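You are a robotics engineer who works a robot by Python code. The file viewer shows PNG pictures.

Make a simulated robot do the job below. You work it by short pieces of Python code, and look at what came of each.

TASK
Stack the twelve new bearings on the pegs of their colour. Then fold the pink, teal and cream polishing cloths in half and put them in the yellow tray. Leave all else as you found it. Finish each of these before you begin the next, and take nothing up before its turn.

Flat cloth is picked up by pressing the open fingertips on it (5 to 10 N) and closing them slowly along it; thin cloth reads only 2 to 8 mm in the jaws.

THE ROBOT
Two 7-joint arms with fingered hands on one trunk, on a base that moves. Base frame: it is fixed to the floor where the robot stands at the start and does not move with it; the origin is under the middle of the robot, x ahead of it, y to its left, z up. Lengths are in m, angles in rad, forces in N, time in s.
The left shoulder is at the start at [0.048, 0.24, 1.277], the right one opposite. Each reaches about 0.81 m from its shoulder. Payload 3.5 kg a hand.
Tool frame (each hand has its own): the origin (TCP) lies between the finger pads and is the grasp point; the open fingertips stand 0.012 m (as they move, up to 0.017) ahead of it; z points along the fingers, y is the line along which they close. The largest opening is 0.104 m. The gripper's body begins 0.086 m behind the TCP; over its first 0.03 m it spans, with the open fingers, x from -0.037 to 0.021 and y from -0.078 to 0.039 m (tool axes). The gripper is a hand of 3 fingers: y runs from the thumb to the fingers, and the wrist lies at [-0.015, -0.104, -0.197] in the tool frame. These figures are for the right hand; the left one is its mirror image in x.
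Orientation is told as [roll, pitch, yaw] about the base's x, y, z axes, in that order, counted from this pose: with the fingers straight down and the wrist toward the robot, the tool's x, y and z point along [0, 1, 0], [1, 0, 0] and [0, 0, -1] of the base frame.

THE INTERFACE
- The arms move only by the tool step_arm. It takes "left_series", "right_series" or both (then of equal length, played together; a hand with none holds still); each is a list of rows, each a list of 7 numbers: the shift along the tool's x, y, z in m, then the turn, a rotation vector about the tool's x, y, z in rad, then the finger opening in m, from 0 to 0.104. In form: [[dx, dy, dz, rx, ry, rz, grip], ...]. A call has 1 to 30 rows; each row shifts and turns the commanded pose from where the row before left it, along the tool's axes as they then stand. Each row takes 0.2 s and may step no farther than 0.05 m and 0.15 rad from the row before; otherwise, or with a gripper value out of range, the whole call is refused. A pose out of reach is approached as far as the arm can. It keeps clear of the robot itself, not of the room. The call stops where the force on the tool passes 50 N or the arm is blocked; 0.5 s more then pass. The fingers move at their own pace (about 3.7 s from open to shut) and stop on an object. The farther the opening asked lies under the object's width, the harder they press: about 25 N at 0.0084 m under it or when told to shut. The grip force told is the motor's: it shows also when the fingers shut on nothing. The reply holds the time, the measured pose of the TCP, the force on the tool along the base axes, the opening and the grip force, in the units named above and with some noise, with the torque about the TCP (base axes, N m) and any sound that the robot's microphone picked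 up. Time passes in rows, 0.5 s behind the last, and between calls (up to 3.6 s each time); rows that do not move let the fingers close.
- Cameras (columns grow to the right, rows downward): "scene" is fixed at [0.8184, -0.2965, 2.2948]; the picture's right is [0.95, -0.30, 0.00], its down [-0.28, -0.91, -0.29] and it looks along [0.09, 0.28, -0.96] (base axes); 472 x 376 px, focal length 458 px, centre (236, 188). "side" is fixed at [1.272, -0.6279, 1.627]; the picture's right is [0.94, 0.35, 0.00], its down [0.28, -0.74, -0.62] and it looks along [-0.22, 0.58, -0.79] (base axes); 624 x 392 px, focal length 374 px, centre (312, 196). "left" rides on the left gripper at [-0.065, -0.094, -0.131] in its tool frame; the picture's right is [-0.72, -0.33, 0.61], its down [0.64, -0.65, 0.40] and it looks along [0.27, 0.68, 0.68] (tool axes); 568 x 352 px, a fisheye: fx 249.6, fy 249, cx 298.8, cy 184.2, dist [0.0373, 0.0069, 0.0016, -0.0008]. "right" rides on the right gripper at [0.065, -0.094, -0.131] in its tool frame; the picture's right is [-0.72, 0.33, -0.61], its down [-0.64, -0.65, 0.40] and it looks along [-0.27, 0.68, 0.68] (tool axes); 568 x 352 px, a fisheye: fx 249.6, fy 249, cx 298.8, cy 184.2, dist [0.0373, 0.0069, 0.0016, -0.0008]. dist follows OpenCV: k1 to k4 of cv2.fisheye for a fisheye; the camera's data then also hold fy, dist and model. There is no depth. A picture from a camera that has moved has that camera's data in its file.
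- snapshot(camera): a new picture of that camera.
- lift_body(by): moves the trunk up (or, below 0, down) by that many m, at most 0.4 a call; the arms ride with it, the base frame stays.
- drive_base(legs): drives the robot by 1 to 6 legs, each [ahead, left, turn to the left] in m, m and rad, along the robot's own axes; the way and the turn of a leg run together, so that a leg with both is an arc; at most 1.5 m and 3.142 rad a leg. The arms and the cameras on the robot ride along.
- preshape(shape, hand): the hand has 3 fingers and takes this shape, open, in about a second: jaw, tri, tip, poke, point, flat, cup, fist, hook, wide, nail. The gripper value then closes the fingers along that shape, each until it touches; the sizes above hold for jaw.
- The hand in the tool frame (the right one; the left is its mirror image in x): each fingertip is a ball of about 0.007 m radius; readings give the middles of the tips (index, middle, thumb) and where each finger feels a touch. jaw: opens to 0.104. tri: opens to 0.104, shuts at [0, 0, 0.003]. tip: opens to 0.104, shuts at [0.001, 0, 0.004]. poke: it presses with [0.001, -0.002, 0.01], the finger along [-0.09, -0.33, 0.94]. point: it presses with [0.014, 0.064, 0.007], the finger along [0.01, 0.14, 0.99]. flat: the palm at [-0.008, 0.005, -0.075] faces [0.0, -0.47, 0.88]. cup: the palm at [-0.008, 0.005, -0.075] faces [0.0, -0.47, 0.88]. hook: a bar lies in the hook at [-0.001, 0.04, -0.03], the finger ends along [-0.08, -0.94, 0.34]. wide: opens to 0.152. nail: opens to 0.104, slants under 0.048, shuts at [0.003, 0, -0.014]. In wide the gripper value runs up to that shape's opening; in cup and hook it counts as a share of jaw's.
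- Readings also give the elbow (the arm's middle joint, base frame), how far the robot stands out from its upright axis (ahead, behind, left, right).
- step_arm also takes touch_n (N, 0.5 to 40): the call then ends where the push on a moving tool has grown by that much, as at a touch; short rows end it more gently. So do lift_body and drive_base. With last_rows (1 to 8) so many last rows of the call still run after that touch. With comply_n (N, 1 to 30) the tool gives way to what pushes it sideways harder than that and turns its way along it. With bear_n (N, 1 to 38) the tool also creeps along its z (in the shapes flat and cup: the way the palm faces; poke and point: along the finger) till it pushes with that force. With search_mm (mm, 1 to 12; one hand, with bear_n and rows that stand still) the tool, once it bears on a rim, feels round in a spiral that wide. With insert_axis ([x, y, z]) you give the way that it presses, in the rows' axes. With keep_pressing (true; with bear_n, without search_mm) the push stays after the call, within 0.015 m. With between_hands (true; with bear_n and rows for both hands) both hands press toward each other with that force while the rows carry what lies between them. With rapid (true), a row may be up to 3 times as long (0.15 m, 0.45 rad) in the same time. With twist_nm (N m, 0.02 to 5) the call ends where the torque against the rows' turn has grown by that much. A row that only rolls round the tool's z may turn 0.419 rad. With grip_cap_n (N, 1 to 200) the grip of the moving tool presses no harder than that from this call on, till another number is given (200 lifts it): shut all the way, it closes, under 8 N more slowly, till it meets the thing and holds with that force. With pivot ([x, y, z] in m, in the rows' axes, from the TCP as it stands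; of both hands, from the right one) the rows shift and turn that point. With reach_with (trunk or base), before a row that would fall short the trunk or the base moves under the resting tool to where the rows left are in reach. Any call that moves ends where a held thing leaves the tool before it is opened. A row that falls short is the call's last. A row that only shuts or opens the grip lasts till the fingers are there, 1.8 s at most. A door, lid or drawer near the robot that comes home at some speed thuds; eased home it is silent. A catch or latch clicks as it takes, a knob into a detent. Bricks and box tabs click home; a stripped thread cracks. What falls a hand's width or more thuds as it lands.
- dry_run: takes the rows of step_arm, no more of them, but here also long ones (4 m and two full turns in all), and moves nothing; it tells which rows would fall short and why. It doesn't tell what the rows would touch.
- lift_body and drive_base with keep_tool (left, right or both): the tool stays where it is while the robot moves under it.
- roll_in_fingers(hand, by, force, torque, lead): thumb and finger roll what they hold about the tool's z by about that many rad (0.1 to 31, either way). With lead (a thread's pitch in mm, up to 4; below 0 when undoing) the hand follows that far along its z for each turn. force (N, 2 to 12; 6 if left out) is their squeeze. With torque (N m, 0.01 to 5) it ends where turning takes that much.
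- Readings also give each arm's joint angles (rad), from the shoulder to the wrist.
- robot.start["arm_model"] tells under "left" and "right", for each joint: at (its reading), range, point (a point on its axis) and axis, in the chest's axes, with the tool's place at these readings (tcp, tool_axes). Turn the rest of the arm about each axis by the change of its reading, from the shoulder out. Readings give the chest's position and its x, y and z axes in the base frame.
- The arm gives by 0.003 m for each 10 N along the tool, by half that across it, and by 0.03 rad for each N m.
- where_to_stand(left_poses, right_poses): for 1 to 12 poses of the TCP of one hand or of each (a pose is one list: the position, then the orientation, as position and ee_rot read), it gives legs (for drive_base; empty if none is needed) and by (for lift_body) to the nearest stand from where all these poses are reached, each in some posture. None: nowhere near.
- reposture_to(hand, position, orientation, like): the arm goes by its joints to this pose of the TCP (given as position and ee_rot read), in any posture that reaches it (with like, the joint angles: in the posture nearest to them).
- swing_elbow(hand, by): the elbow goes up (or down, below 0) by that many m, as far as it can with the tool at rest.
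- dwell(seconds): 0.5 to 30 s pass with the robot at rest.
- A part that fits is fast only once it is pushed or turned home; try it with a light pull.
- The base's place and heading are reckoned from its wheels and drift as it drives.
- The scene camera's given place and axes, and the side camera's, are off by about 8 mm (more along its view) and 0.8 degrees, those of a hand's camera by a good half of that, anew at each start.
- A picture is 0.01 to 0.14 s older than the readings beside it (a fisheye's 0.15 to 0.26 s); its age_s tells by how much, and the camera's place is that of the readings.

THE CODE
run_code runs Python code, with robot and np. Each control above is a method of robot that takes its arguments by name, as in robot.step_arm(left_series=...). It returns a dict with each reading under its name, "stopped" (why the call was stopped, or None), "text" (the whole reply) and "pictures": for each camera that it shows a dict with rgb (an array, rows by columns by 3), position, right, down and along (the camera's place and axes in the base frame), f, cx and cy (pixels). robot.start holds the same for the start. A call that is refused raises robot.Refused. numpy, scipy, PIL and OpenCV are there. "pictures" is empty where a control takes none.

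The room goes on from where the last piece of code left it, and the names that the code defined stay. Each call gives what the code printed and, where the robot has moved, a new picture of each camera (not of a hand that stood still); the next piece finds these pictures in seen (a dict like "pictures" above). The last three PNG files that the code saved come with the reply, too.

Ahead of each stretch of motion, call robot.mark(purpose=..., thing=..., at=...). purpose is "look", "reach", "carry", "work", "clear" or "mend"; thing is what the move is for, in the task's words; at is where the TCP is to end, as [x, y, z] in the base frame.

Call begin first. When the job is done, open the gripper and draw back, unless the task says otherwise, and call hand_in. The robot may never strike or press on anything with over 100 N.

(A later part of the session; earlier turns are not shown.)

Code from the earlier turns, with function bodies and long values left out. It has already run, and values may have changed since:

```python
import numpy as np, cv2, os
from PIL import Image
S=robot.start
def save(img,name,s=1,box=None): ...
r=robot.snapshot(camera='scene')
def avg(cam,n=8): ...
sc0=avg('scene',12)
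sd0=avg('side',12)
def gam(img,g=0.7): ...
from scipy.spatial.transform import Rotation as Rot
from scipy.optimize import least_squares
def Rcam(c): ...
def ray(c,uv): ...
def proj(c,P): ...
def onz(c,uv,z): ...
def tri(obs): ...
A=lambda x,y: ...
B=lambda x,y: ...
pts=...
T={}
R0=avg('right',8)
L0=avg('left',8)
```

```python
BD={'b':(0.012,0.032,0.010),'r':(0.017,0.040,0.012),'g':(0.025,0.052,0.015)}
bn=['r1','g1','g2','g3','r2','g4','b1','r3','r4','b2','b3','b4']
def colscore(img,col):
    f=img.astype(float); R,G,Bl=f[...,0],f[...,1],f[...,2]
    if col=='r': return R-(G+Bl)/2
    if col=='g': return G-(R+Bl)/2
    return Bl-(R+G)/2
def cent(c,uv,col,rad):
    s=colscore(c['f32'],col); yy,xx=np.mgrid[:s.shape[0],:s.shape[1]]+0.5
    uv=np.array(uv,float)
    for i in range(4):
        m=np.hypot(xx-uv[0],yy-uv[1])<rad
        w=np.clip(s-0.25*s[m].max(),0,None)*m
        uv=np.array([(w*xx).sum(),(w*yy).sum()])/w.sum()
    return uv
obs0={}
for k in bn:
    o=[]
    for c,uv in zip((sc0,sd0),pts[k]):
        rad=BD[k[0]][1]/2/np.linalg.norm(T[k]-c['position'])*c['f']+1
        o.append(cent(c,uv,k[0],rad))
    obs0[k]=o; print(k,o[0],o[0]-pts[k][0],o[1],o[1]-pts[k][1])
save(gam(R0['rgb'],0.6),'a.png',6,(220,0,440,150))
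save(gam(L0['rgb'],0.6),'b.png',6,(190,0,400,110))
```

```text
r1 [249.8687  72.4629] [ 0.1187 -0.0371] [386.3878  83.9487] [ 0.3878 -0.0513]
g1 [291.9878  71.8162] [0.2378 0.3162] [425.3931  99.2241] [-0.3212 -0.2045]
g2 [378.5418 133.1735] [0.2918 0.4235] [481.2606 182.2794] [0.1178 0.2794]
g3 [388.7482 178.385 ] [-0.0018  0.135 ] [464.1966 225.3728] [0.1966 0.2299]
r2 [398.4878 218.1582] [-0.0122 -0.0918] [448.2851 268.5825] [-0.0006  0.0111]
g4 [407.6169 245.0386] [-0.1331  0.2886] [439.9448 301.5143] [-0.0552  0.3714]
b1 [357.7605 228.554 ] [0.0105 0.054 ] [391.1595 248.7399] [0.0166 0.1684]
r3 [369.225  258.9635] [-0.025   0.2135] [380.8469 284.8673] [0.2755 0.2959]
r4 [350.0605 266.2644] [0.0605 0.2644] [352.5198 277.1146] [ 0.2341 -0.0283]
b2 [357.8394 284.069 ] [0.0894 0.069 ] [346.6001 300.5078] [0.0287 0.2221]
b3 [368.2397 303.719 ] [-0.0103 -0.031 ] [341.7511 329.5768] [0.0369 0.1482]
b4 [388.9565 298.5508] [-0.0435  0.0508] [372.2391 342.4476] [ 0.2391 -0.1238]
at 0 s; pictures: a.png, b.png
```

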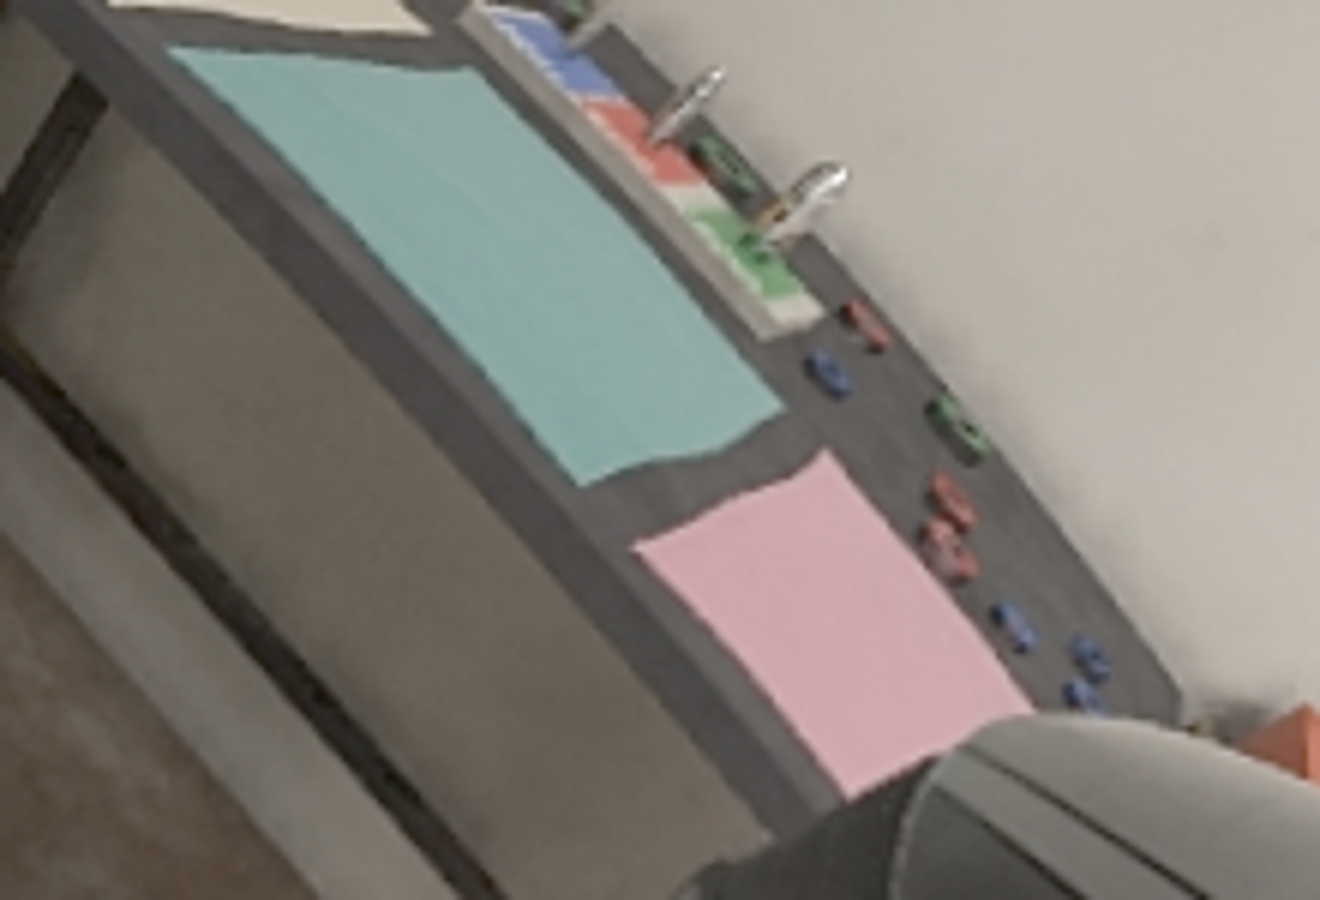

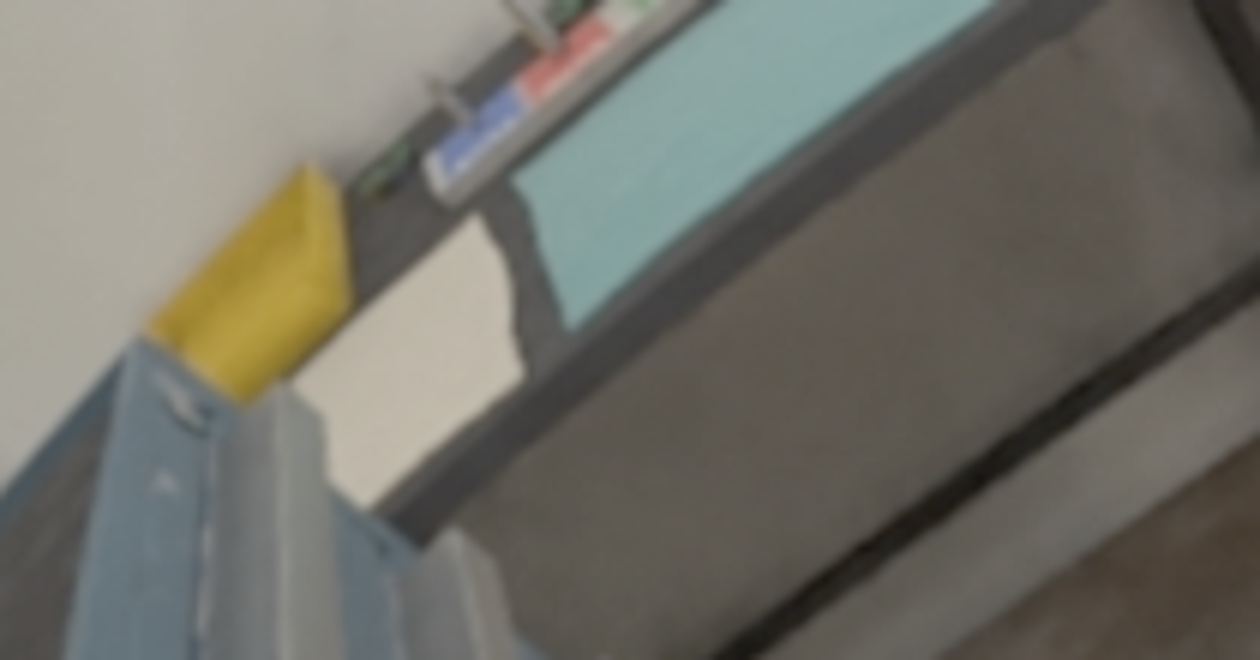

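```python
RA=lambda x,y:(220+x/6,y/6); LA=lambda x,y:(190+x/6,y/6)
O=[]  # (cam, point, uv, sigma)
for k,(a,b) in pts.items():
    if k in obs0: a,b=obs0[k]; s=0.25
    elif k[:3] in('tra','peg','cab'): s=1.2
    else: s=0.6
    O+= [('scene',k,a,s),('side',k,b,s)]
for k,uv in {'teal_nl':(163,47),'teal_fl':(476,68),'teal_fr':(786,408),'teal_nr':(582,487),'pink_nl':(631,549),'pink_fl':(827,449),'cream_fr':(436,36),'b1':(830,371),'r2':(867,323),'g4':(961,423),'r3':(954,499),'r4':(950,547),'b2':(1016,623),'b4':(1092,657),'g3':(726,162),'brd_fr':(826,316),'pegr':(722,68),'pegg':(843,168)}.items(): O.append(('right',k,RA(*uv),0.7))
for k,uv in {'teal_nl':(570,335),'teal_fl':(511,177),'cream_fr':(475,212),'cream_nr':(528,374),'brd_nl':(441,195),'brd_fl':(422,159),'cab_corner':(135,338),'pegb':(428,77),'g2':(385,168)}.items(): O.append(('left',k,LA(*uv),0.8))
C0={'scene':sc0,'side':sd0,'right':R0,'left':L0}; cn=list(C0)
def adj(c,p):
    R=Rcam(c); q=dict(c); q['position']=c['position']+R@p[:3]; R2=R@Rot.from_rotvec(p[3:6]).as_matrix()
    q['right'],q['down'],q['along']=R2.T; return q
keys=list(pts)
def hgt(k):
    if k in bn: return BD[k[0]][2]
    if k[:3] in('cre','tea','pin'): return 0.002
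    if k[:3]=='tab': return 0
    return None
def res(x):
    C={n:adj(C0[n],x[6*i:6*i+6]) for i,n in enumerate(cn)}; zt=x[24]; P=dict(zip(keys,x[25:].reshape(-1,3)))
    r=[(proj(C[c],P[k])-uv)/s for c,k,uv,s in O]
    for i,n in enumerate(cn):
        f=1 if i<2 else 0.55
        r.append(x[6*i:6*i+3]/(f*np.array([.005,.005,.01]))); r.append(x[6*i+3:6*i+6]/(f*0.009))
    r.append([(P[k][2]-zt-hgt(k))/0.0005 for k in keys if hgt(k) is not None])
    return np.concatenate(r)
x0=np.r_[np.zeros(24),0.8,np.concatenate([T[k] for k in keys])]
s=least_squares(res,x0,loss='soft_l1'); x=s.x
print(s.cost,x[:24].reshape(4,6),x[24])
cov=np.linalg.inv(s.jac.T@s.jac); print('sd',np.sqrt(np.diag(cov))[24:31])
W=dict(zip(keys,x[25:].reshape(-1,3)))
CC={n:adj(C0[n],x[6*i:6*i+6]) for i,n in enumerate(cn)}; camfix={n:x[6*i:6*i+6].copy() for i,n in enumerate(cn)}
d=W['tab_nl']-W['tab_nr']; TH=np.arctan2(d[1],d[0])-np.pi/2; print('yaw',TH)
Rz=lambda a:Rot.from_euler('z',a).as_matrix()
uvw=lambda P:np.array(P)@Rz(TH)
xyz=lambda U:np.array(U)@Rz(TH).T
for k in keys: print(k,W[k],uvw(W[k]))
# furniture
for n,o in {'wood_corner':[('scene',(662/3,1065/3)),('side',(524/3.5,931/3.5))],'handle_end':[('scene',(660/3,345/3)),('side',(1160/3.5,302/3.5))],'cab_back':[('scene',(591/3,8/3)),('side',(1308/3.5,20/3.5))],'fanknob':[('scene',(450/3,160/3)),('side',(1064/3.5,20/3.5))],'fanhub':[('scene',(405/3,47/3)),('left',(120/2.6,265/2.6))],'drawer1':[('scene',(586/3,420/3)),('side',(1022/3.5,280/3.5))]}.items():
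    P,e=tri([(CC[c],uv) for c,uv in o]); print(n,P,uvw(P),np.round(e,4))
for n,c,uv in [('leg1','right',(640/2.6,645/2.6)),('leg2','right',(632/2.6,725/2.6)),('leg1','left',(1240/2.6,292/2.6)),('leg2','left',(1313/2.6,310/2.6)),('bin','scene',(85/3,605/3))]:
    print(n,uvw(onz(CC[c],uv,0)))
```

```text
20.297013645442284 [[-0.0011  0.0013 -0.0068 -0.0038 -0.0043 -0.0158]
 [ 0.0001 -0.01   -0.0079 -0.0048 -0.002  -0.0009]
 [-0.0002 -0.0008  0.0004 -0.0067 -0.0051  0.0006]
 [ 0.002  -0.0001  0.0054 -0.002   0.0066  0.0044]] 0.8050746146878918
sd [0.005  0.0075 0.0058 0.0051 0.0081 0.0059 0.0051]
yaw -0.18592459569246067
r1 [1.1175 0.5428 0.8171] [0.9979 0.74   0.8171]
g1 [1.2653 0.5003 0.8202] [1.151  0.7255 0.8202]
g2 [1.4804 0.1831 0.8201] [1.4211 0.4537 0.8201]
g3 [1.4524 0.0171 0.82  ] [1.4243 0.2853 0.82  ]
r2 [ 1.4322 -0.1213  0.817 ] [1.43   0.1455 0.817 ]
g4 [ 1.4257 -0.2133  0.82  ] [1.4405 0.0539 0.82  ]
b1 [ 1.2906 -0.1153  0.815 ] [1.2896 0.1252 0.815 ]
r3 [ 1.2901 -0.2199  0.8171] [1.3085 0.0224 0.8171]
r4 [ 1.2222 -0.2244  0.817 ] [1.2427 0.0054 0.817 ]
b2 [ 1.2264 -0.284   0.8151] [ 1.2578 -0.0524  0.8151]
b3 [ 1.2362 -0.3506  0.8151] [ 1.2798 -0.1161  0.8151]
b4 [ 1.3053 -0.3539  0.8151] [ 1.3483 -0.1065  0.8151]
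cream_nl [1.0521 0.4789 0.8071] [0.9455 0.6652 0.8071]
cream_fl [1.3038 0.4254 0.8071] [1.2027 0.659  0.8071]
cream_fr [1.2533 0.1746 0.8072] [1.1994 0.4033 0.8072]
cream_nr [1.002  0.2284 0.8071] [0.9425 0.4097 0.8071]
teal_nl [1.0005 0.1993 0.8069] [0.9464 0.3808 0.8069]
teal_fl [1.2524 0.145  0.8073] [1.2041 0.374  0.8073]
teal_fr [ 1.2014 -0.1048  0.8071] [1.2001 0.1191 0.8071]
teal_nr [ 0.9499 -0.0493  0.8071] [0.9427 0.1271 0.8071]
pink_nl [ 0.9471 -0.0808  0.8069] [0.9457 0.0956 0.8069]
pink_fl [ 1.2003 -0.1353  0.8072] [1.2046 0.0889 0.8072]
pink_fr [ 1.1489 -0.3846  0.8071] [ 1.2002 -0.1656  0.8071]
pink_nr [ 0.8968 -0.3297  0.8071] [ 0.9423 -0.1582  0.8071]
tab_nl [1.0592 0.6115 0.805 ] [0.9279 0.7968 0.805 ]
tab_fl [1.659  0.4996 0.8051] [1.538  0.7977 0.8051]
tab_nr [ 0.8748 -0.3685  0.8051] [ 0.9279 -0.2004  0.8051]
brd_nl [1.3006 0.1821 0.8213] [1.2445 0.4194 0.8213]
brd_fl [1.3896 0.1648 0.8252] [1.3352 0.4188 0.8252]
brd_fr [ 1.3405 -0.0928  0.824 ] [1.3345 0.1565 0.824 ]
brd_nr [ 1.2519 -0.0745  0.8211] [1.2441 0.1582 0.8211]
pegb [1.3466 0.1279 0.8739] [1.2997 0.3746 0.8739]
pegr [1.3312 0.0527 0.8857] [1.2986 0.2978 0.8857]
pegg [ 1.3154 -0.0357  0.897 ] [1.2993 0.2081 0.897 ]
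tray_nl [1.3412 0.4748 0.839 ] [1.2303 0.7146 0.839 ]
tray_nr [1.3009 0.2805 0.837 ] [1.2266 0.5162 0.837 ]
tray_fl [1.6373 0.4164 0.8439] [1.5321 0.7119 0.8439]
tray_fr [1.6031 0.2223 0.838 ] [1.5344 0.5149 0.838 ]
cab_corner [0.9096 0.3201 0.9715] [0.8347 0.4827 0.9715]
wood_corner [ 0.7481 -0.3666  0.8088] [ 0.803  -0.222   0.8088] [0.0005 0.0005]
handle_end [0.9602 0.3802 0.8774] [0.8734 0.5512 0.8774] [0.0006 0.0006]
cab_back [0.9898 0.7647 0.9761] [0.8314 0.9345 0.9761] [0.0005 0.0005]
fanknob [0.7882 0.5803 1.025 ] [0.6674 0.716  1.025 ] [0.0009 0.0009]
fanhub [0.7834 0.566  1.2263] [0.6653 0.7011 1.2263] [0.0042 0.0042]
drawer1 [0.8556 0.2921 0.9332] [0.7868 0.4452 0.9332] [0.0025 0.0025]
leg1 [ 0.96   -0.1723  0.    ]
leg2 [ 0.8361 -0.2542  0.    ]
leg1 [ 0.9801 -0.1764  0.    ]
leg2 [ 0.8589 -0.258   0.    ]
bin [-0.1551  0.5841  0.    ]
at 0 s; pictures: none, as the robot has not moved
```

```python
R_0=np.array([[0,1,0],[1,0,0],[0,0,-1.]]).T
def Rtool(rpy): return Rot.from_euler('xyz',rpy).as_matrix()@R_0
def rpy_of(R): return Rot.from_matrix(R@R_0.T).as_euler('xyz')
AM=S['arm_model']
def fk(side,q,full=False):
    m=AM[side]; R=np.eye(3); t=np.zeros(3); Ps=[];Ax=[]
    for i in range(7):
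        a=np.array(m['axis'][i]); a=a/np.linalg.norm(a); p=np.array(m['point'][i])
        Ps.append(R@p+t); Ax.append(R@a)
        Ri=Rot.from_rotvec(a*(q[i]-m['at'][i])).as_matrix()
        t=t+R@(p-Ri@p); R=R@Ri
    P=R@np.array(m['tcp'])+t; Rt=R@np.array(m['tool_axes']).T
    return (P,Rt,np.array(Ps),np.array(Ax)) if full else (P,Rt)
for sd in('left','right'):
    P,Rt,Ps,Ax=fk(sd,S[sd+'_joint angles'],True)
    Rc=np.array(S['chest axes']).T
    print(Rc@P+S['chest position'],rpy_of(Rc@Rt)); print(np.linalg.norm(Ps[3]-Ps[1]),np.linalg.norm(Ps[5]-Ps[3]),(Ps[5]-P)@Rt,(Ps[6]-P)@Rt)
def pose(U,yaw=0,pitch=0): return [float(a) for a in list(xyz(U))+list(rpy_of(Rz(TH+yaw)@Rtool([0,pitch,0])))]
def show(r): print({k:v for k,v in r.items() if k not in('pictures','text')})
def bu(k): return uvw(W[k])*[1,1,0]+[0,0,0.82]
r=robot.where_to_stand(right_poses=[pose(bu(k)) for k in ['g4','b3','b4','r2','r4']]+[pose([1.3,0.37,0.91]),pose([1.3,0.2,0.93])]); print(r)
r=robot.where_to_stand(right_poses=[pose(bu('g4'))]); print(r)
r=robot.where_to_stand(left_poses=[pose([1.5,0.62,0.83])]); print(r)
```

```text
[0.3968 0.2985 0.9536] [-0.0014  0.0007 -0.0011]
0.30292436516257165 0.2799217390718053 [ 0.0151 -0.1044 -0.1973] [ 0.0151 -0.0714 -0.1533]
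[ 0.5119 -0.0894  0.9247] [0.0004 0.0017 0.001 ]
0.3029431965404748 0.27989689698863773 [-0.0151 -0.1044 -0.1973] [-0.0151 -0.0712 -0.1533]
{'stopped': None, 'text': 'legs: [[0.675, 0.075, 0.0], [0.0, 0.0, 0.262]]\nby: -0.3', 'legs': [[0.675, 0.075, 0.0], [0.0, 0.0, 0.262]], 'by': -0.3, 'pictures': {}}
{'stopped': None, 'text': 'legs: [[0.75, 0.0, 0.0]]\nby: -0.2', 'legs': [[0.75, 0.0, 0.0]], 'by': -0.2, 'pictures': {}}
{'stopped': None, 'text': 'legs: [[0.825, 0.0, 0.0], [0.0, 0.0, -0.524]]\nby: -0.1', 'legs': [[0.825, 0.0, 0.0], [0.0, 0.0, -0.524]], 'by': -0.1, 'pictures': {}}
at 0 s; pictures: scene, side
```

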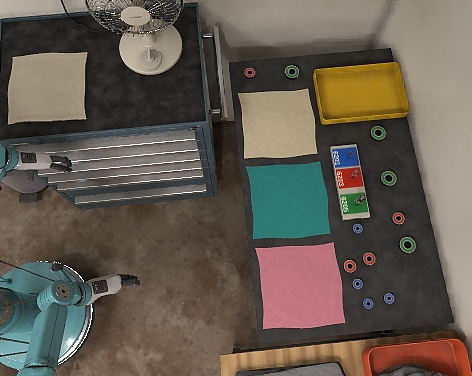

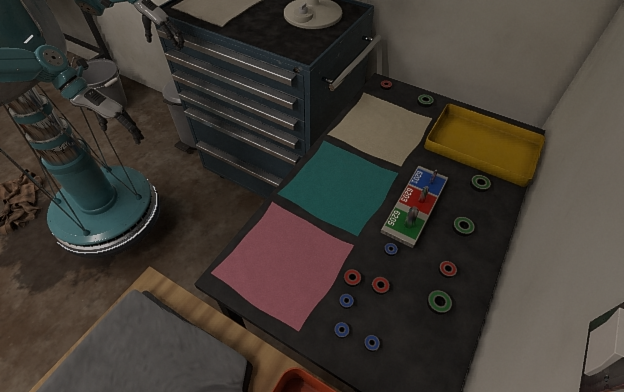

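```python
r=robot.dry_run(left_series=[[0,0.2,-0.15,0,0,0,0.08]]); print(r)
r=robot.dry_run(left_series=[[0,0.5,-0.15,0,0,0,0.08]]); print(r)
def draw(c,items,name,s=3,box=None,g=0.7):
    img=gam(c['rgb'],g); 
    if box is None: box=(0,0,img.shape[1],img.shape[0])
    im=np.array(Image.fromarray(img).crop(box).resize((int((box[2]-box[0])*s),int((box[3]-box[1])*s)),Image.BICUBIC))
    for P,col in items:
        P=np.atleast_2d(P); uv=(proj(c,P)-box[:2])*s-0.5
        if len(P)==1: cv2.drawMarker(im,tuple(int(round(a)) for a in uv[0]),col,cv2.MARKER_CROSS,11,1)
        else: cv2.polylines(im,[np.round(uv*16).astype(np.int32)],False,col,1,cv2.LINE_AA,4)
    Image.fromarray(im).save(name)
def circ(P,r,n=48):
    a=np.linspace(0,2*np.pi,n); return np.array(P)+np.c_[r*np.cos(a),r*np.sin(a),0*a]
it=[(np.array([[0,0,0],[0,0,1.3]]),(255,0,0))]+[(circ([0,0,z],0.1),(255,255,0)) for z in(0.6,0.8,1.0)]+[(circ([0,0,z],0.15),(0,255,0)) for z in(0.8,1.0)]+[(circ([0,0,z],0.245),(255,0,255)) for z in(0.1,0.2)]
draw(CC['side'],it,'a.png',5,(0,0,180,270),0.6)
draw(CC['scene'],it,'b.png',5,(0,130,180,376),0.6)
```

```text
{'stopped': None, 'text': 'every row is in reach\nleft fingertips at the last pose, as now bent (base frame): [[0.655, 0.293, 1.101], [0.656, 0.31, 1.1], [0.538, 0.299, 1.102]]', 'every row is in reach': '', 'left fingertips at the last pose, as now bent (base frame)': [[0.655, 0.293, 1.101], [0.656, 0.31, 1.1], [0.538, 0.299, 1.102]], 'pictures': {}}
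{'stopped': None, 'text': 'left hand would fall short: row 1 (row 1: the arm is stretched; short by 0.175 m and 0.0 rad; no clear posture reaches the last pose from here; it does with the base 0.2 m ahead and 0.0 to the left and the trunk moved by -0.15; with reach_with the robot looks for a place from which the rows are in reach)\nleft fingertips at the last pose, as now bent (base frame): [[0.955, 0.293, 1.101], [0.956, 0.31, 1.1], [0.838, 0.299, 1.102]]', 'left hand would fall short': 'row 1 (row 1: the arm is stretched; short by 0.175 m and 0.0 rad; no clear posture reaches the last pose from here; it does with the base 0.2 m ahead and 0.0 to the left and the trunk moved by -0.15; with reach_with the robot looks for a place from which the rows are in reach)', 'left fingertips at the last pose, as now bent (base frame)': [[0.955, 0.293, 1.101], [0.956, 0.31, 1.1], [0.838, 0.299, 1.102]], 'pictures': {}}
at 0 s; pictures: scene, side, a.png, b.png
```

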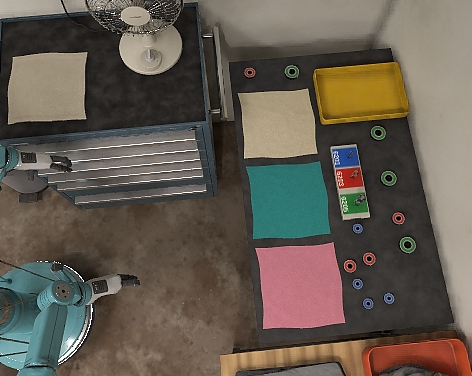

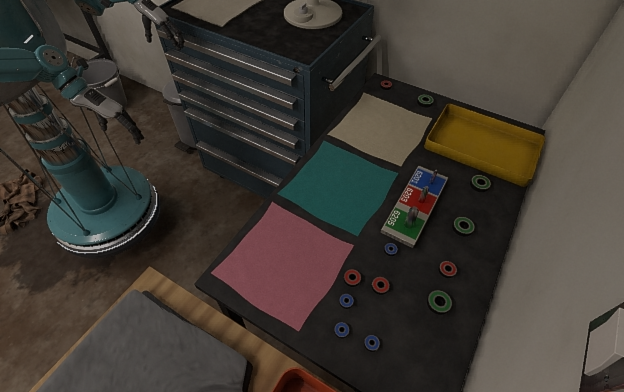

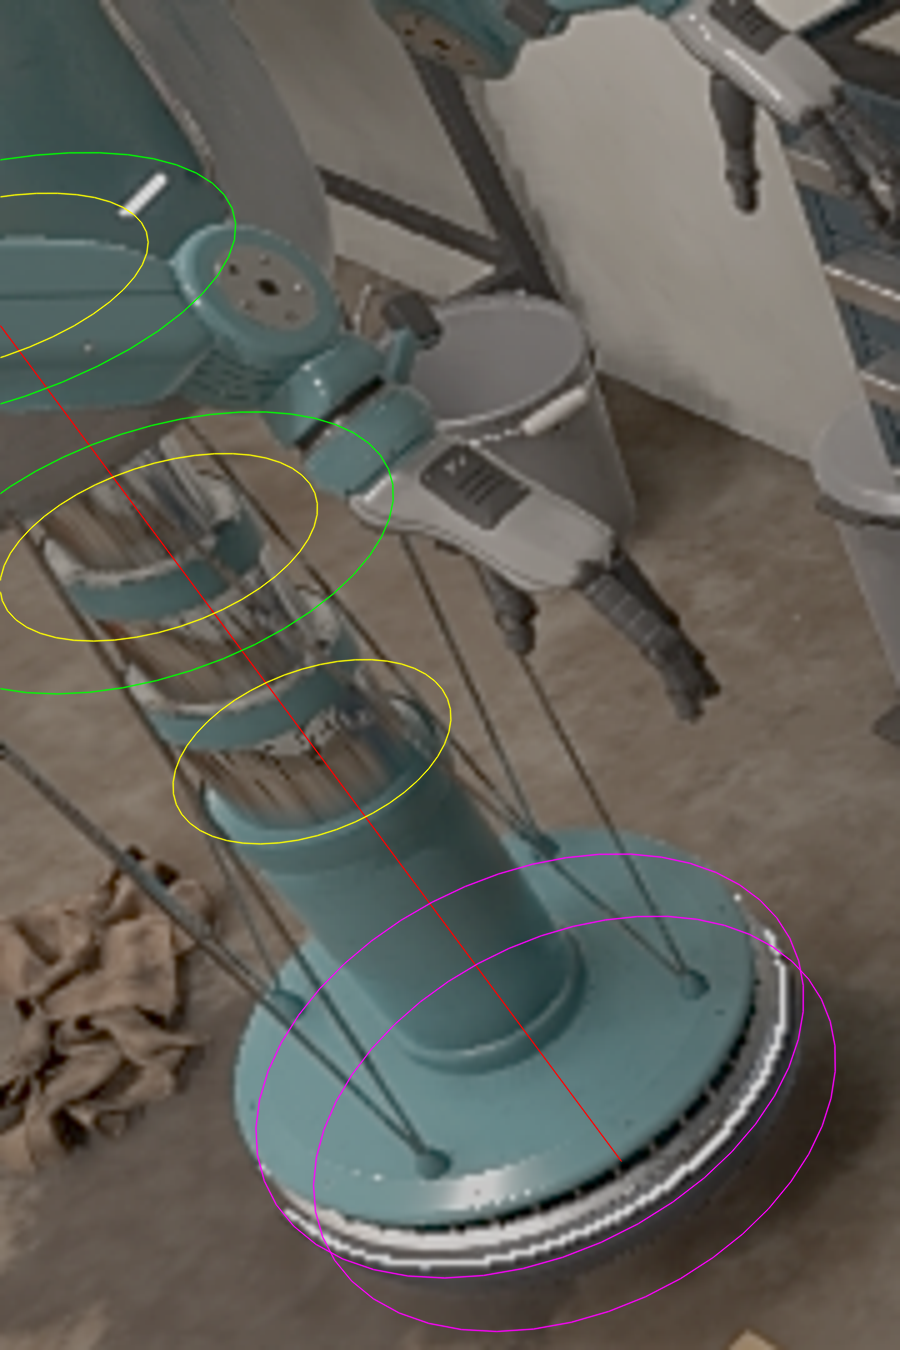

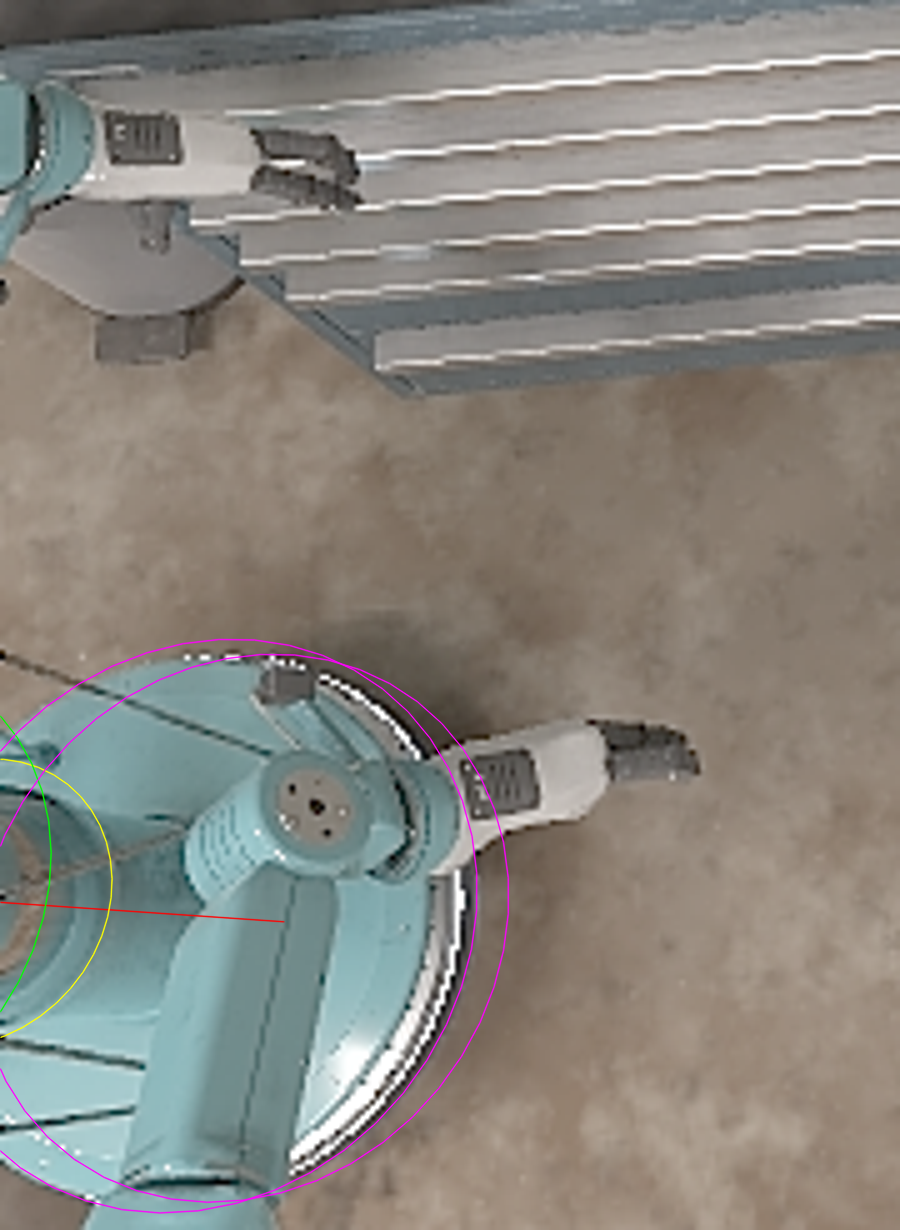

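```python
def ring_v(U,r,n=48):
    a=np.linspace(0,2*np.pi,n); return xyz(np.array(U)+np.c_[r*np.cos(a),0*a,r*np.sin(a)])
def boxl(u0,u1,v0,v1,z): return xyz(np.array([[u0,v0,z],[u1,v0,z],[u1,v1,z],[u0,v1,z],[u0,v0,z]]))
def dense(P,n=12): return np.concatenate([np.linspace(a,b,n) for a,b in zip(P[:-1],P[1:])])
it=[(ring_v([0.665,0.745,1.226],0.125),(255,0,0)),(ring_v([0.665,0.705,1.226],0.06),(255,255,0)),(dense(boxl(0.12,0.835,0.483,0.935,0.972)),(0,255,0)),(dense(boxl(0.12,0.835,0.483,0.935,0.1)),(0,255,0)),(dense(xyz([[0.17,0.445,0.933],[0.787,0.445,0.933]])),(255,0,255))]
draw(CC['scene'],it,'a.png',5,(0,0,240,220),0.6)
draw(CC['left'],it,'b.png',3,(0,0,440,352),0.6)
```

```text
at 0 s; pictures: a.png, b.png
```

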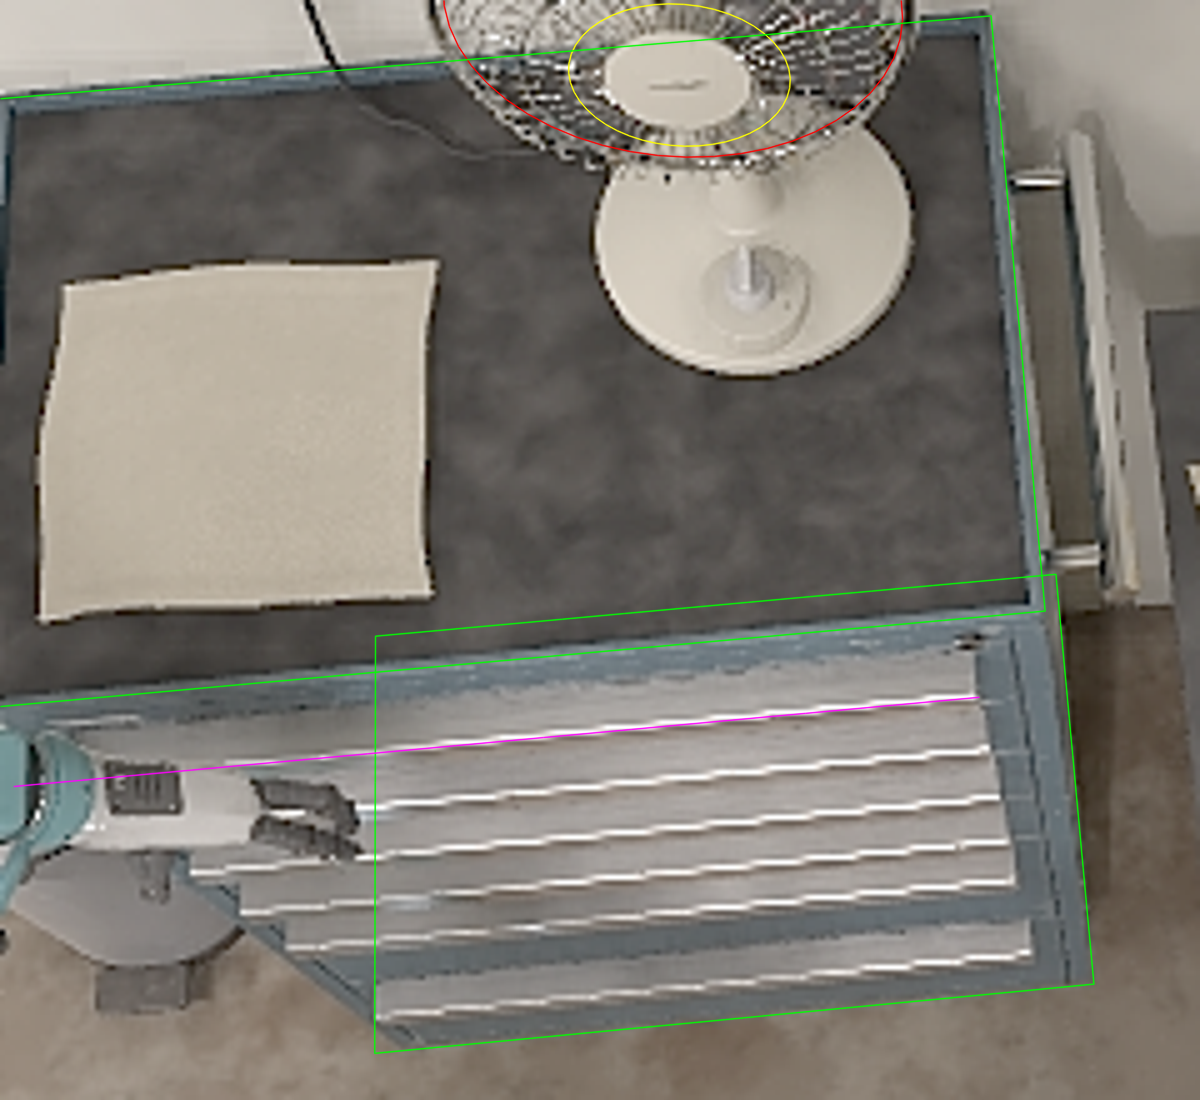

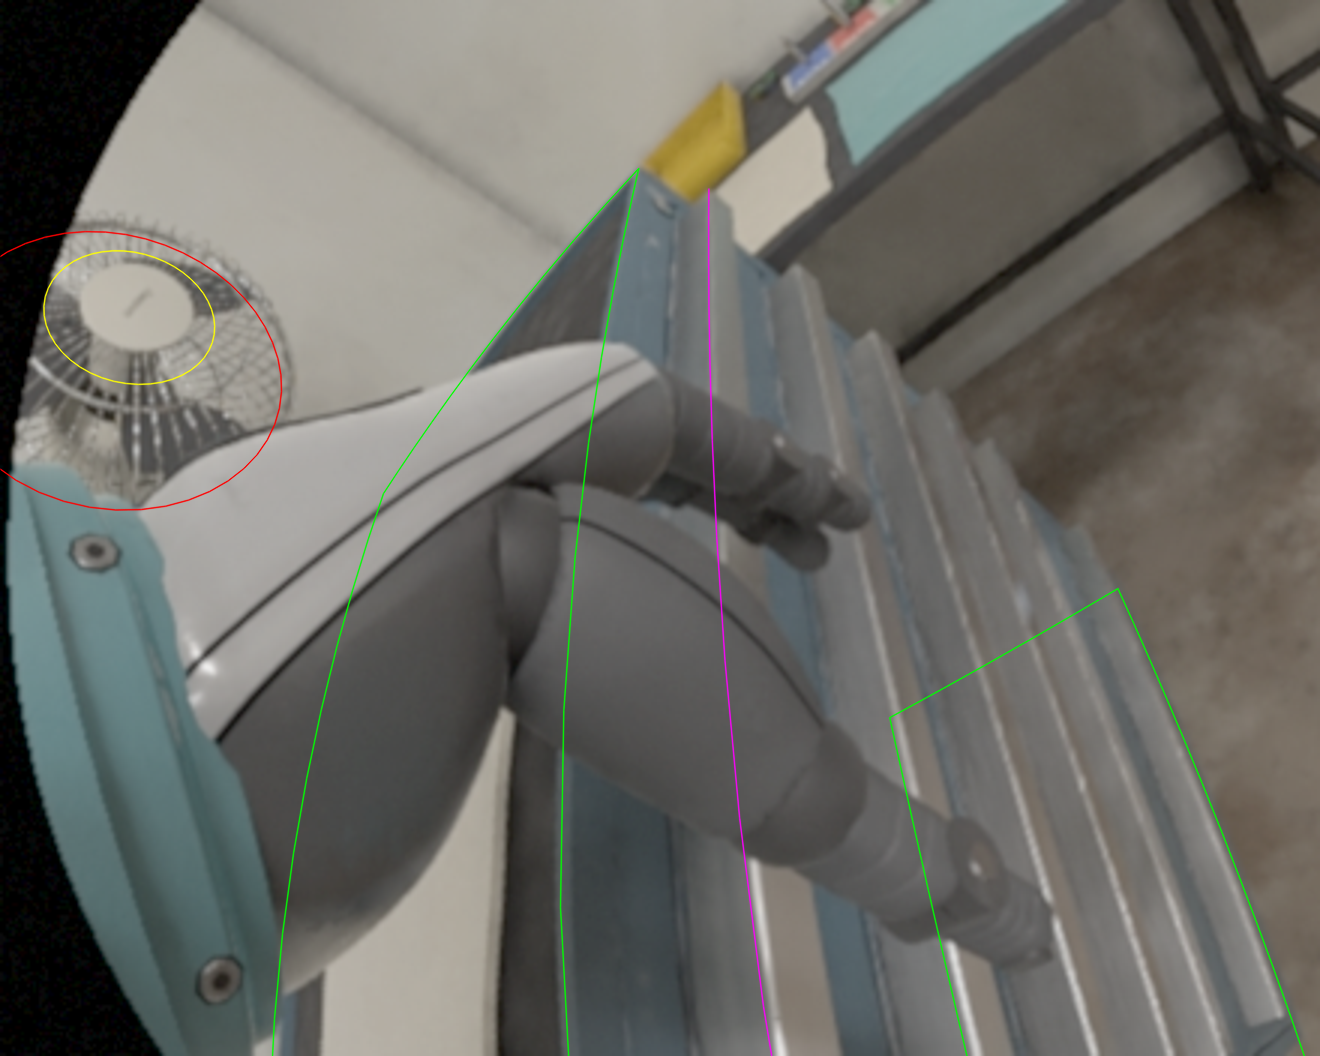

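```python
from scipy.spatial.transform import Slerp
from scipy.interpolate import CubicSpline, PchipInterpolator
ST=dict(S); LOG=[]
def upd(r):
    for k,v in r.items():
        if k not in('pictures',): ST[k]=v
    LOG.append({k:v for k,v in r.items() if k!='pictures'}); return r
def cur(sd): return np.array(ST[sd+'_position']),Rtool(ST[sd+'_ee_rot'])
def chest(st=None):
    st=st or ST; R=np.array(st['chest axes']).T; u,s,vt=np.linalg.svd(R); return np.array(st['chest position']),u@vt
def chest_at(u,v,hd,by=0):
    R=Rz(TH+hd); return xyz([u,v,0])+R@np.array([0.0262,0,1.2784+by]),R@Rot.from_euler('y',0.0768).as_matrix()
def ikstep(sd,q,P,R,ch,it=30):
    q=np.array(q,float); Pc=ch[1].T@(P-ch[0]); Rc=ch[1].T@R; rg=np.array(AM[sd]['range'])
    for i in range(it):
        p,Rt,Ps,Ax=fk(sd,q,True); e=np.r_[Pc-p,Rot.from_matrix(Rc@Rt.T).as_rotvec()*0.3]
        if np.linalg.norm(e)<2e-4: break
        J=np.r_[np.cross(Ax,p-Ps).T,Ax.T*0.3]
        dq=J.T@np.linalg.solve(J@J.T+1e-4*np.eye(6),e); n=np.abs(dq).max()
        q=np.clip(q+dq*min(1,0.2/n),rg[:,0],rg[:,1])
    return q,np.linalg.norm(e)
def links(sd,q,ch):
    p,Rt,Ps,Ax=fk(sd,q,True); f=lambda a:ch[1]@a+ch[0]
    return f(Ps[1]),f(Ps[3]),f(Ps[5]),f(p),ch[1]@Rt
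def dbox(U,lo,hi): return np.linalg.norm(np.maximum(np.maximum(np.array(lo)-U,U-np.array(hi)),0),axis=-1)
def clear(sd,q,ch):
    s,e,w,p,Rt=links(sd,q,ch); m=1 if sd=='right' else -1
    pts_=np.concatenate([np.linspace(s,e,6),np.linspace(e,w,6),[p+Rt@[0,-0.06,-0.13],p+Rt@[m*0.065,-0.094,-0.131],p+Rt@[0,0,-0.08],p+Rt@[0,0.05,-0.01],p+Rt@[0,-0.05,-0.01]]])
    rad=np.r_[[0.065]*5,0.07,0.07,0.06,0.055,0.05,0.05,0.055,0.045,0.025,0.04,0.012,0.012]
    U=uvw(pts_); out={}
    out['cab']=min((dbox(U,[0.1,0.483,0],[0.835,0.935,0.975])-rad).min(),(dbox(U,[0.1,0.445,0],[0.79,0.5,0.94])-rad).min(),(dbox(U,[0.83,0.55,0.86],[0.886,0.87,0.892])-rad).min())
    rr=np.hypot(U[:,0]-0.665,U[:,2]-1.226); out['fan']=min((np.hypot(np.maximum(rr-0.137,0),np.maximum(0.705-U[:,1],0))-rad).min(),(dbox(U,[0.57,0.67,0.97],[0.77,0.87,1.03])-rad).min())
    out['wall']=min((0.945-U[:,1]-rad).min(),(1.545-U[:,0]-rad).min())
    out['tab']=(dbox(U[:12],[0.928,-0.2,0],[1.54,0.8,0.9])-rad[:12]).min()
    return {k:round(float(v),3) for k,v in out.items()}
def TP(U,yaw=0,pitch=0): return xyz(U),Rz(TH+yaw)@Rtool([0,pitch,0])
def interp(a,b,n):
    sl=Slerp([0,1],Rot.from_matrix([a[1],b[1]])); return [(a[0]+(b[0]-a[0])*t,sl(t).as_matrix()) for t in np.linspace(0,1,n+1)[1:]]
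def simpath(sd,q,poses,ch,verbose=True):
    worst={}
    p,Rt=fk(sd,q); a=(ch[1]@p+ch[0],ch[1]@Rt)
    for b in poses:
        for P,R in interp(a,b,8):
            q,e=ikstep(sd,q,P,R,ch)
            for k,v in clear(sd,q,ch).items(): worst[k]=min(worst.get(k,9),v)
        a=b
        if verbose: print(uvw(b[0]),'err %.4f'%e,'elbow',np.round(uvw(links(sd,q,ch)[1]),2),np.round(q,2),clear(sd,q,ch))
    print('worst',worst); return q
D=np.radians
ch=chest_at(0.75,0.08,D(-15),-0.03)
qL=simpath('left',S['left_joint angles'],[TP([1.30,0.36,1.0],D(-5)),TP([1.424,0.285,0.818],D(-5)),TP([1.3,0.208,0.92],D(-5)),TP([1.3,0.208,0.84],D(-5)),TP([1.421,0.454,0.818],D(10)),TP([1.3,0.208,0.92],D(-5)),TP([1.151,0.726,0.818],D(40)),TP([1.3,0.208,0.92],D(-5)),TP([0.998,0.74,0.9],D(50)),TP([0.998,0.74,0.818],D(50)),TP([1.3,0.298,0.92],D(0))],ch)
ch=chest_at(0.75,0.14,D(20),-0.03)
qR=simpath('right',S['right_joint angles'],[TP([1.26,0.07,1.0],D(20)),TP([1.44,0.054,0.818],D(15)),TP([1.3,0.208,0.92],D(25)),TP([1.43,0.146,0.818],D(20)),TP([1.3,0.375,0.90],D(40)),TP([1.3,0.375,0.835],D(40)),TP([1.28,-0.116,0.818],D(20))],ch)
```

```text
[1.3  0.36 1.  ] err 0.0000 elbow [0.99 0.46 1.03] [ 0.33  0.65  0.2   2.04  0.57 -1.69  0.26] {'cab': 0.094, 'fan': 0.235, 'wall': 0.183, 'tab': 0.055}
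[1.424 0.285 0.818] err 0.0000 elbow [1.05 0.36 1.02] [ 0.61  0.37 -0.13  1.14  0.29 -1.02  0.15] {'cab': 0.172, 'fan': 0.333, 'wall': 0.059, 'tab': 0.048}
[1.3   0.208 0.92 ] err 0.0000 elbow [0.99 0.36 0.98] [ 0.38  0.32 -0.17  1.96  0.14 -1.59  0.41] {'cab': 0.127, 'fan': 0.31, 'wall': 0.183, 'tab': 0.011}
[1.3   0.208 0.84 ] err 0.0002 elbow [0.96 0.36 0.97] [ 0.27  0.3  -0.2   1.8   0.08 -1.33  0.43] {'cab': 0.104, 'fan': 0.292, 'wall': 0.183, 'tab': -0.002}
[1.421 0.454 0.818] err 0.0001 elbow [1.04 0.42 1.04] [ 0.56  0.57  0.03  1.01  0.39 -0.95  0.15] {'cab': 0.149, 'fan': 0.295, 'wall': 0.063, 'tab': 0.06}
[1.3   0.208 0.92 ] err 0.0000 elbow [0.99 0.37 0.98] [ 0.38  0.36 -0.2   1.96  0.16 -1.59  0.45] {'cab': 0.125, 'fan': 0.305, 'wall': 0.183, 'tab': 0.014}
[1.151 0.726 0.818] err 0.0000 elbow [0.83 0.52 1.04] [-0.39  0.67  0.85  1.39  0.63 -0.93  0.24] {'cab': -0.006, 'fan': 0.092, 'wall': 0.175, 'tab': 0.06}
[1.3   0.208 0.92 ] err 0.0001 elbow [1.   0.38 0.99] [ 0.4   0.42 -0.26  1.96  0.21 -1.57  0.52] {'cab': 0.122, 'fan': 0.296, 'wall': 0.183, 'tab': 0.022}
[0.998 0.74  0.9  ] err 0.0001 elbow [0.7  0.5  1.08] [-0.83  0.42  1.25  1.81  0.79 -1.08  0.33] {'cab': 0.032, 'fan': 0.06, 'wall': 0.155, 'tab': 0.143}
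[0.998 0.74  0.818] err 0.0000 elbow [0.72 0.48 1.05] [-0.72  0.39  1.1   1.63  0.7  -0.89  0.26] {'cab': 0.003, 'fan': 0.052, 'wall': 0.155, 'tab': 0.061}
[1.3   0.298 0.92 ] err 0.0000 elbow [0.97 0.44 1.  ] [ 0.27  0.57 -0.06  2.    0.33 -1.52  0.49] {'cab': 0.077, 'fan': 0.24, 'wall': 0.183, 'tab': 0.031}
worst {'cab': -0.039, 'fan': 0.05, 'wall': 0.059, 'tab': -0.002}
[1.26 0.07 1.  ] err 0.0000 elbow [ 1.12 -0.24  1.29] [ 1.96  1.03 -2.12  2.22 -2.3   1.07 -1.7 ] {'cab': 0.495, 'fan': 0.668, 'wall': 0.226, 'tab': 0.242}
[1.44  0.054 0.818] err 0.0000 elbow [ 1.17 -0.12  1.19] [ 1.49  0.59 -2.21  1.07 -2.13  0.42 -1.94] {'cab': 0.541, 'fan': 0.714, 'wall': 0.045, 'tab': 0.06}
[1.3   0.208 0.92 ] err 0.0000 elbow [ 1.18 -0.09  1.25] [ 1.71  0.51 -2.09  1.72 -2.34  0.91 -1.61] {'cab': 0.417, 'fan': 0.584, 'wall': 0.188, 'tab': 0.162}
[1.43  0.146 0.818] err 0.0001 elbow [ 1.17 -0.06  1.18] [ 1.45  0.39 -2.16  0.95 -2.05  0.46 -2.02] {'cab': 0.541, 'fan': 0.714, 'wall': 0.056, 'tab': 0.06}
[1.3   0.375 0.9  ] err 0.0000 elbow [1.15 0.06 1.22] [ 1.59  0.   -2.07  1.05 -1.99  0.67 -2.06] {'cab': 0.35, 'fan': 0.491, 'wall': 0.195, 'tab': 0.142}
[1.3   0.375 0.835] err 0.0002 elbow [1.13 0.07 1.17] [ 1.43 -0.07 -2.11  0.84 -2.02  0.57 -2.1 ] {'cab': 0.336, 'fan': 0.491, 'wall': 0.195, 'tab': 0.077}
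[ 1.28  -0.116  0.818] err 0.0013 elbow [ 1.06 -0.31  1.22] [ 1.49  1.34 -2.23  1.83 -2.86  0.44 -1.68] {'cab': 0.541, 'fan': 0.714, 'wall': 0.206, 'tab': 0.06}
worst {'cab': 0.336, 'fan': 0.491, 'wall': 0.045, 'tab': 0.06}
at 0 s; pictures: none, as the robot has not moved
```

```python
def swivel(sd,q,ch,z):
    q=np.array(q,float); s,e,w,P,R=links(sd,q,ch)
    for i in range(400):
        p,Rt,Ps,Ax=fk(sd,q,True); J=np.r_[np.cross(Ax,p-Ps).T,Ax.T]; n=np.linalg.svd(J)[2][-1]
        e0=links(sd,q,ch)[1][2]; g=(links(sd,q+1e-3*n,ch)[1][2]-e0)/1e-3
        if abs(z-e0)<0.002 or abs(g)<0.01: break
        q,_=ikstep(sd,q+n*np.clip((z-e0)/g,-0.03,0.03),P,R,ch)
    return q
for bv,by,ze in[(0.08,0,1.15),(0.08,0,1.25),(0.03,-0.03,1.2)]:
    ch=chest_at(0.75,bv,D(-15),by); print('----',bv,by,ze)
    q=simpath('left',S['left_joint angles'],[TP([1.30,0.36,1.0],D(-5))],ch,False)
    q=swivel('left',q,ch,ze)
    qL=simpath('left',q,[TP([1.30,0.36,1.0],D(-5)),TP([1.424,0.285,0.818],D(-5)),TP([1.3,0.208,0.84],D(-5)),TP([1.421,0.454,0.818],D(10)),TP([1.151,0.726,0.818],D(30)),TP([0.998,0.74,0.9],D(30)),TP([0.998,0.74,0.818],D(30)),TP([1.3,0.298,0.92],D(0))],ch)
```

```text
---- 0.08 0 1.15
worst {'cab': 0.029, 'fan': 0.202, 'wall': 0.183, 'tab': 0.045}
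[1.3  0.36 1.  ] err 0.0002 elbow [0.98 0.55 1.15] [ 0.25  1.13 -0.15  2.01  0.79 -1.26  0.67] {'cab': 0.155, 'fan': 0.171, 'wall': 0.183, 'tab': 0.18}
[1.424 0.285 0.818] err 0.0001 elbow [1.06 0.39 1.07] [ 0.68  0.53 -0.53  1.03  0.48 -0.83  0.39] {'cab': 0.19, 'fan': 0.328, 'wall': 0.059, 'tab': 0.06}
[1.3   0.208 0.84 ] err 0.0000 elbow [0.99 0.42 1.03] [ 0.36  0.57 -0.54  1.72  0.2  -1.19  0.77] {'cab': 0.107, 'fan': 0.263, 'wall': 0.183, 'tab': 0.062}
[1.421 0.454 0.818] err 0.0001 elbow [1.05 0.45 1.09] [ 0.63  0.72 -0.41  0.88  0.62 -0.74  0.35] {'cab': 0.174, 'fan': 0.29, 'wall': 0.063, 'tab': 0.06}
[1.151 0.726 0.818] err 0.0000 elbow [0.87 0.59 1.2 ] [-0.94  1.23  0.3   1.24  1.05 -0.22  0.73] {'cab': 0.132, 'fan': 0.06, 'wall': 0.179, 'tab': 0.06}
[0.998 0.74  0.9  ] err 0.0002 elbow [0.69 0.54 1.18] [-1.15  0.57  1.07  1.62  1.3  -0.64 -0.07] {'cab': 0.059, 'fan': 0.031, 'wall': 0.165, 'tab': 0.144}
[0.998 0.74  0.818] err 0.0000 elbow [0.72 0.53 1.14] [-0.96  0.59  0.86  1.4   1.31 -0.51 -0.22] {'cab': 0.021, 'fan': 0.026, 'wall': 0.165, 'tab': 0.064}
[1.3   0.298 0.92 ] err 0.0000 elbow [0.97 0.46 1.04] [ 0.23  0.65 -0.15  1.94  0.34 -1.39  0.59] {'cab': 0.08, 'fan': 0.221, 'wall': 0.183, 'tab': 0.071}
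worst {'cab': 0.017, 'fan': 0.026, 'wall': 0.059, 'tab': 0.06}
---- 0.08 0 1.25
worst {'cab': 0.029, 'fan': 0.202, 'wall': 0.183, 'tab': 0.045}
[1.3  0.36 1.  ] err 0.0001 elbow [0.99 0.57 1.25] [ 1.08  1.43 -1.23  2.01  0.88 -0.97  0.96] {'cab': 0.239, 'fan': 0.165, 'wall': 0.183, 'tab': 0.242}
[1.424 0.285 0.818] err 0.0001 elbow [1.1  0.42 1.14] [ 1.    0.73 -1.34  1.03  0.76 -0.63  0.82] {'cab': 0.229, 'fan': 0.321, 'wall': 0.059, 'tab': 0.06}
[1.3   0.208 0.84 ] err 0.0000 elbow [1.06 0.46 1.13] [ 0.86  0.86 -1.31  1.72  0.36 -1.05  1.31] {'cab': 0.202, 'fan': 0.292, 'wall': 0.183, 'tab': 0.082}
[1.421 0.454 0.818] err 0.0000 elbow [1.07 0.47 1.15] [ 0.96  0.92 -1.33  0.88  0.97 -0.51  0.74] {'cab': 0.218, 'fan': 0.287, 'wall': 0.063, 'tab': 0.06}
[1.151 0.726 0.818] err 0.0800 elbow [0.94 0.59 1.25] [ 0.29  1.59 -1.45  1.24 -0.96 -0.17  3.  ] {'cab': 0.154, 'fan': 0.113, 'wall': 0.183, 'tab': 0.061}
[0.998 0.74  0.9  ] err 0.0000 elbow [0.76 0.59 1.31] [ 1.34  2.24 -2.23  1.62 -1.07  0.03  2.87] {'cab': 0.059, 'fan': 0.019, 'wall': 0.165, 'tab': 0.144}
[0.998 0.74  0.818] err 0.0024 elbow [0.76 0.58 1.23] [ 1.78  2.21 -2.57  1.4  -1.15  0.04  2.78] {'cab': 0.022, 'fan': 0.027, 'wall': 0.164, 'tab': 0.064}
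[1.3   0.298 0.92 ] err 0.0001 elbow [1.04 0.53 1.2 ] [ 1.03  1.19 -1.38  1.95  0.57 -1.05  1.31] {'cab': 0.226, 'fan': 0.226, 'wall': 0.183, 'tab': 0.162}
worst {'cab': 0.022, 'fan': 0.019, 'wall': 0.059, 'tab': 0.06}
---- 0.03 -0.03 1.2
worst {'cab': 0.051, 'fan': 0.239, 'wall': 0.183, 'tab': 0.017}
[1.3  0.36 1.  ] err 0.0001 elbow [0.96 0.53 1.2 ] [ 0.02  1.42 -0.    1.97  1.03 -1.05  0.67] {'cab': 0.186, 'fan': 0.165, 'wall': 0.183, 'tab': 0.229}
[1.424 0.285 0.818] err 0.0000 elbow [1.05 0.38 1.06] [ 0.67  0.68 -0.54  1.12  0.63 -0.86  0.34] {'cab': 0.186, 'fan': 0.336, 'wall': 0.059, 'tab': 0.06}
[1.3   0.208 0.84 ] err 0.0000 elbow [0.99 0.42 1.03] [ 0.35  0.76 -0.51  1.83  0.35 -1.18  0.79] {'cab': 0.107, 'fan': 0.263, 'wall': 0.183, 'tab': 0.064}
[1.421 0.454 0.818] err 0.0002 elbow [1.05 0.42 1.08] [ 0.66  0.83 -0.43  0.86  0.8  -0.75  0.23] {'cab': 0.175, 'fan': 0.304, 'wall': 0.063, 'tab': 0.06}
[1.151 0.726 0.818] err 0.0000 elbow [0.87 0.54 1.17] [-0.9   1.22  0.4   1.04  1.75 -0.31 -0.05] {'cab': 0.118, 'fan': 0.108, 'wall': 0.179, 'tab': 0.06}
[0.998 0.74  0.9  ] err 0.0002 elbow [0.71 0.5  1.16] [-1.15  0.67  1.17  1.43  1.5  -0.73 -0.28] {'cab': 0.059, 'fan': 0.049, 'wall': 0.165, 'tab': 0.144}
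[0.998 0.74  0.818] err 0.0000 elbow [0.74 0.5  1.12] [-0.94  0.68  0.98  1.22  1.51 -0.62 -0.45] {'cab': 0.019, 'fan': 0.037, 'wall': 0.165, 'tab': 0.064}
[1.3   0.298 0.92 ] err 0.0000 elbow [0.97 0.48 1.09] [ 0.23  1.01 -0.24  1.97  0.6  -1.25  0.77] {'cab': 0.108, 'fan': 0.214, 'wall': 0.183, 'tab': 0.117}
worst {'cab': 0.019, 'fan': 0.037, 'wall': 0.059, 'tab': 0.06}
at 0 s; pictures: none, as the robot has not moved
```

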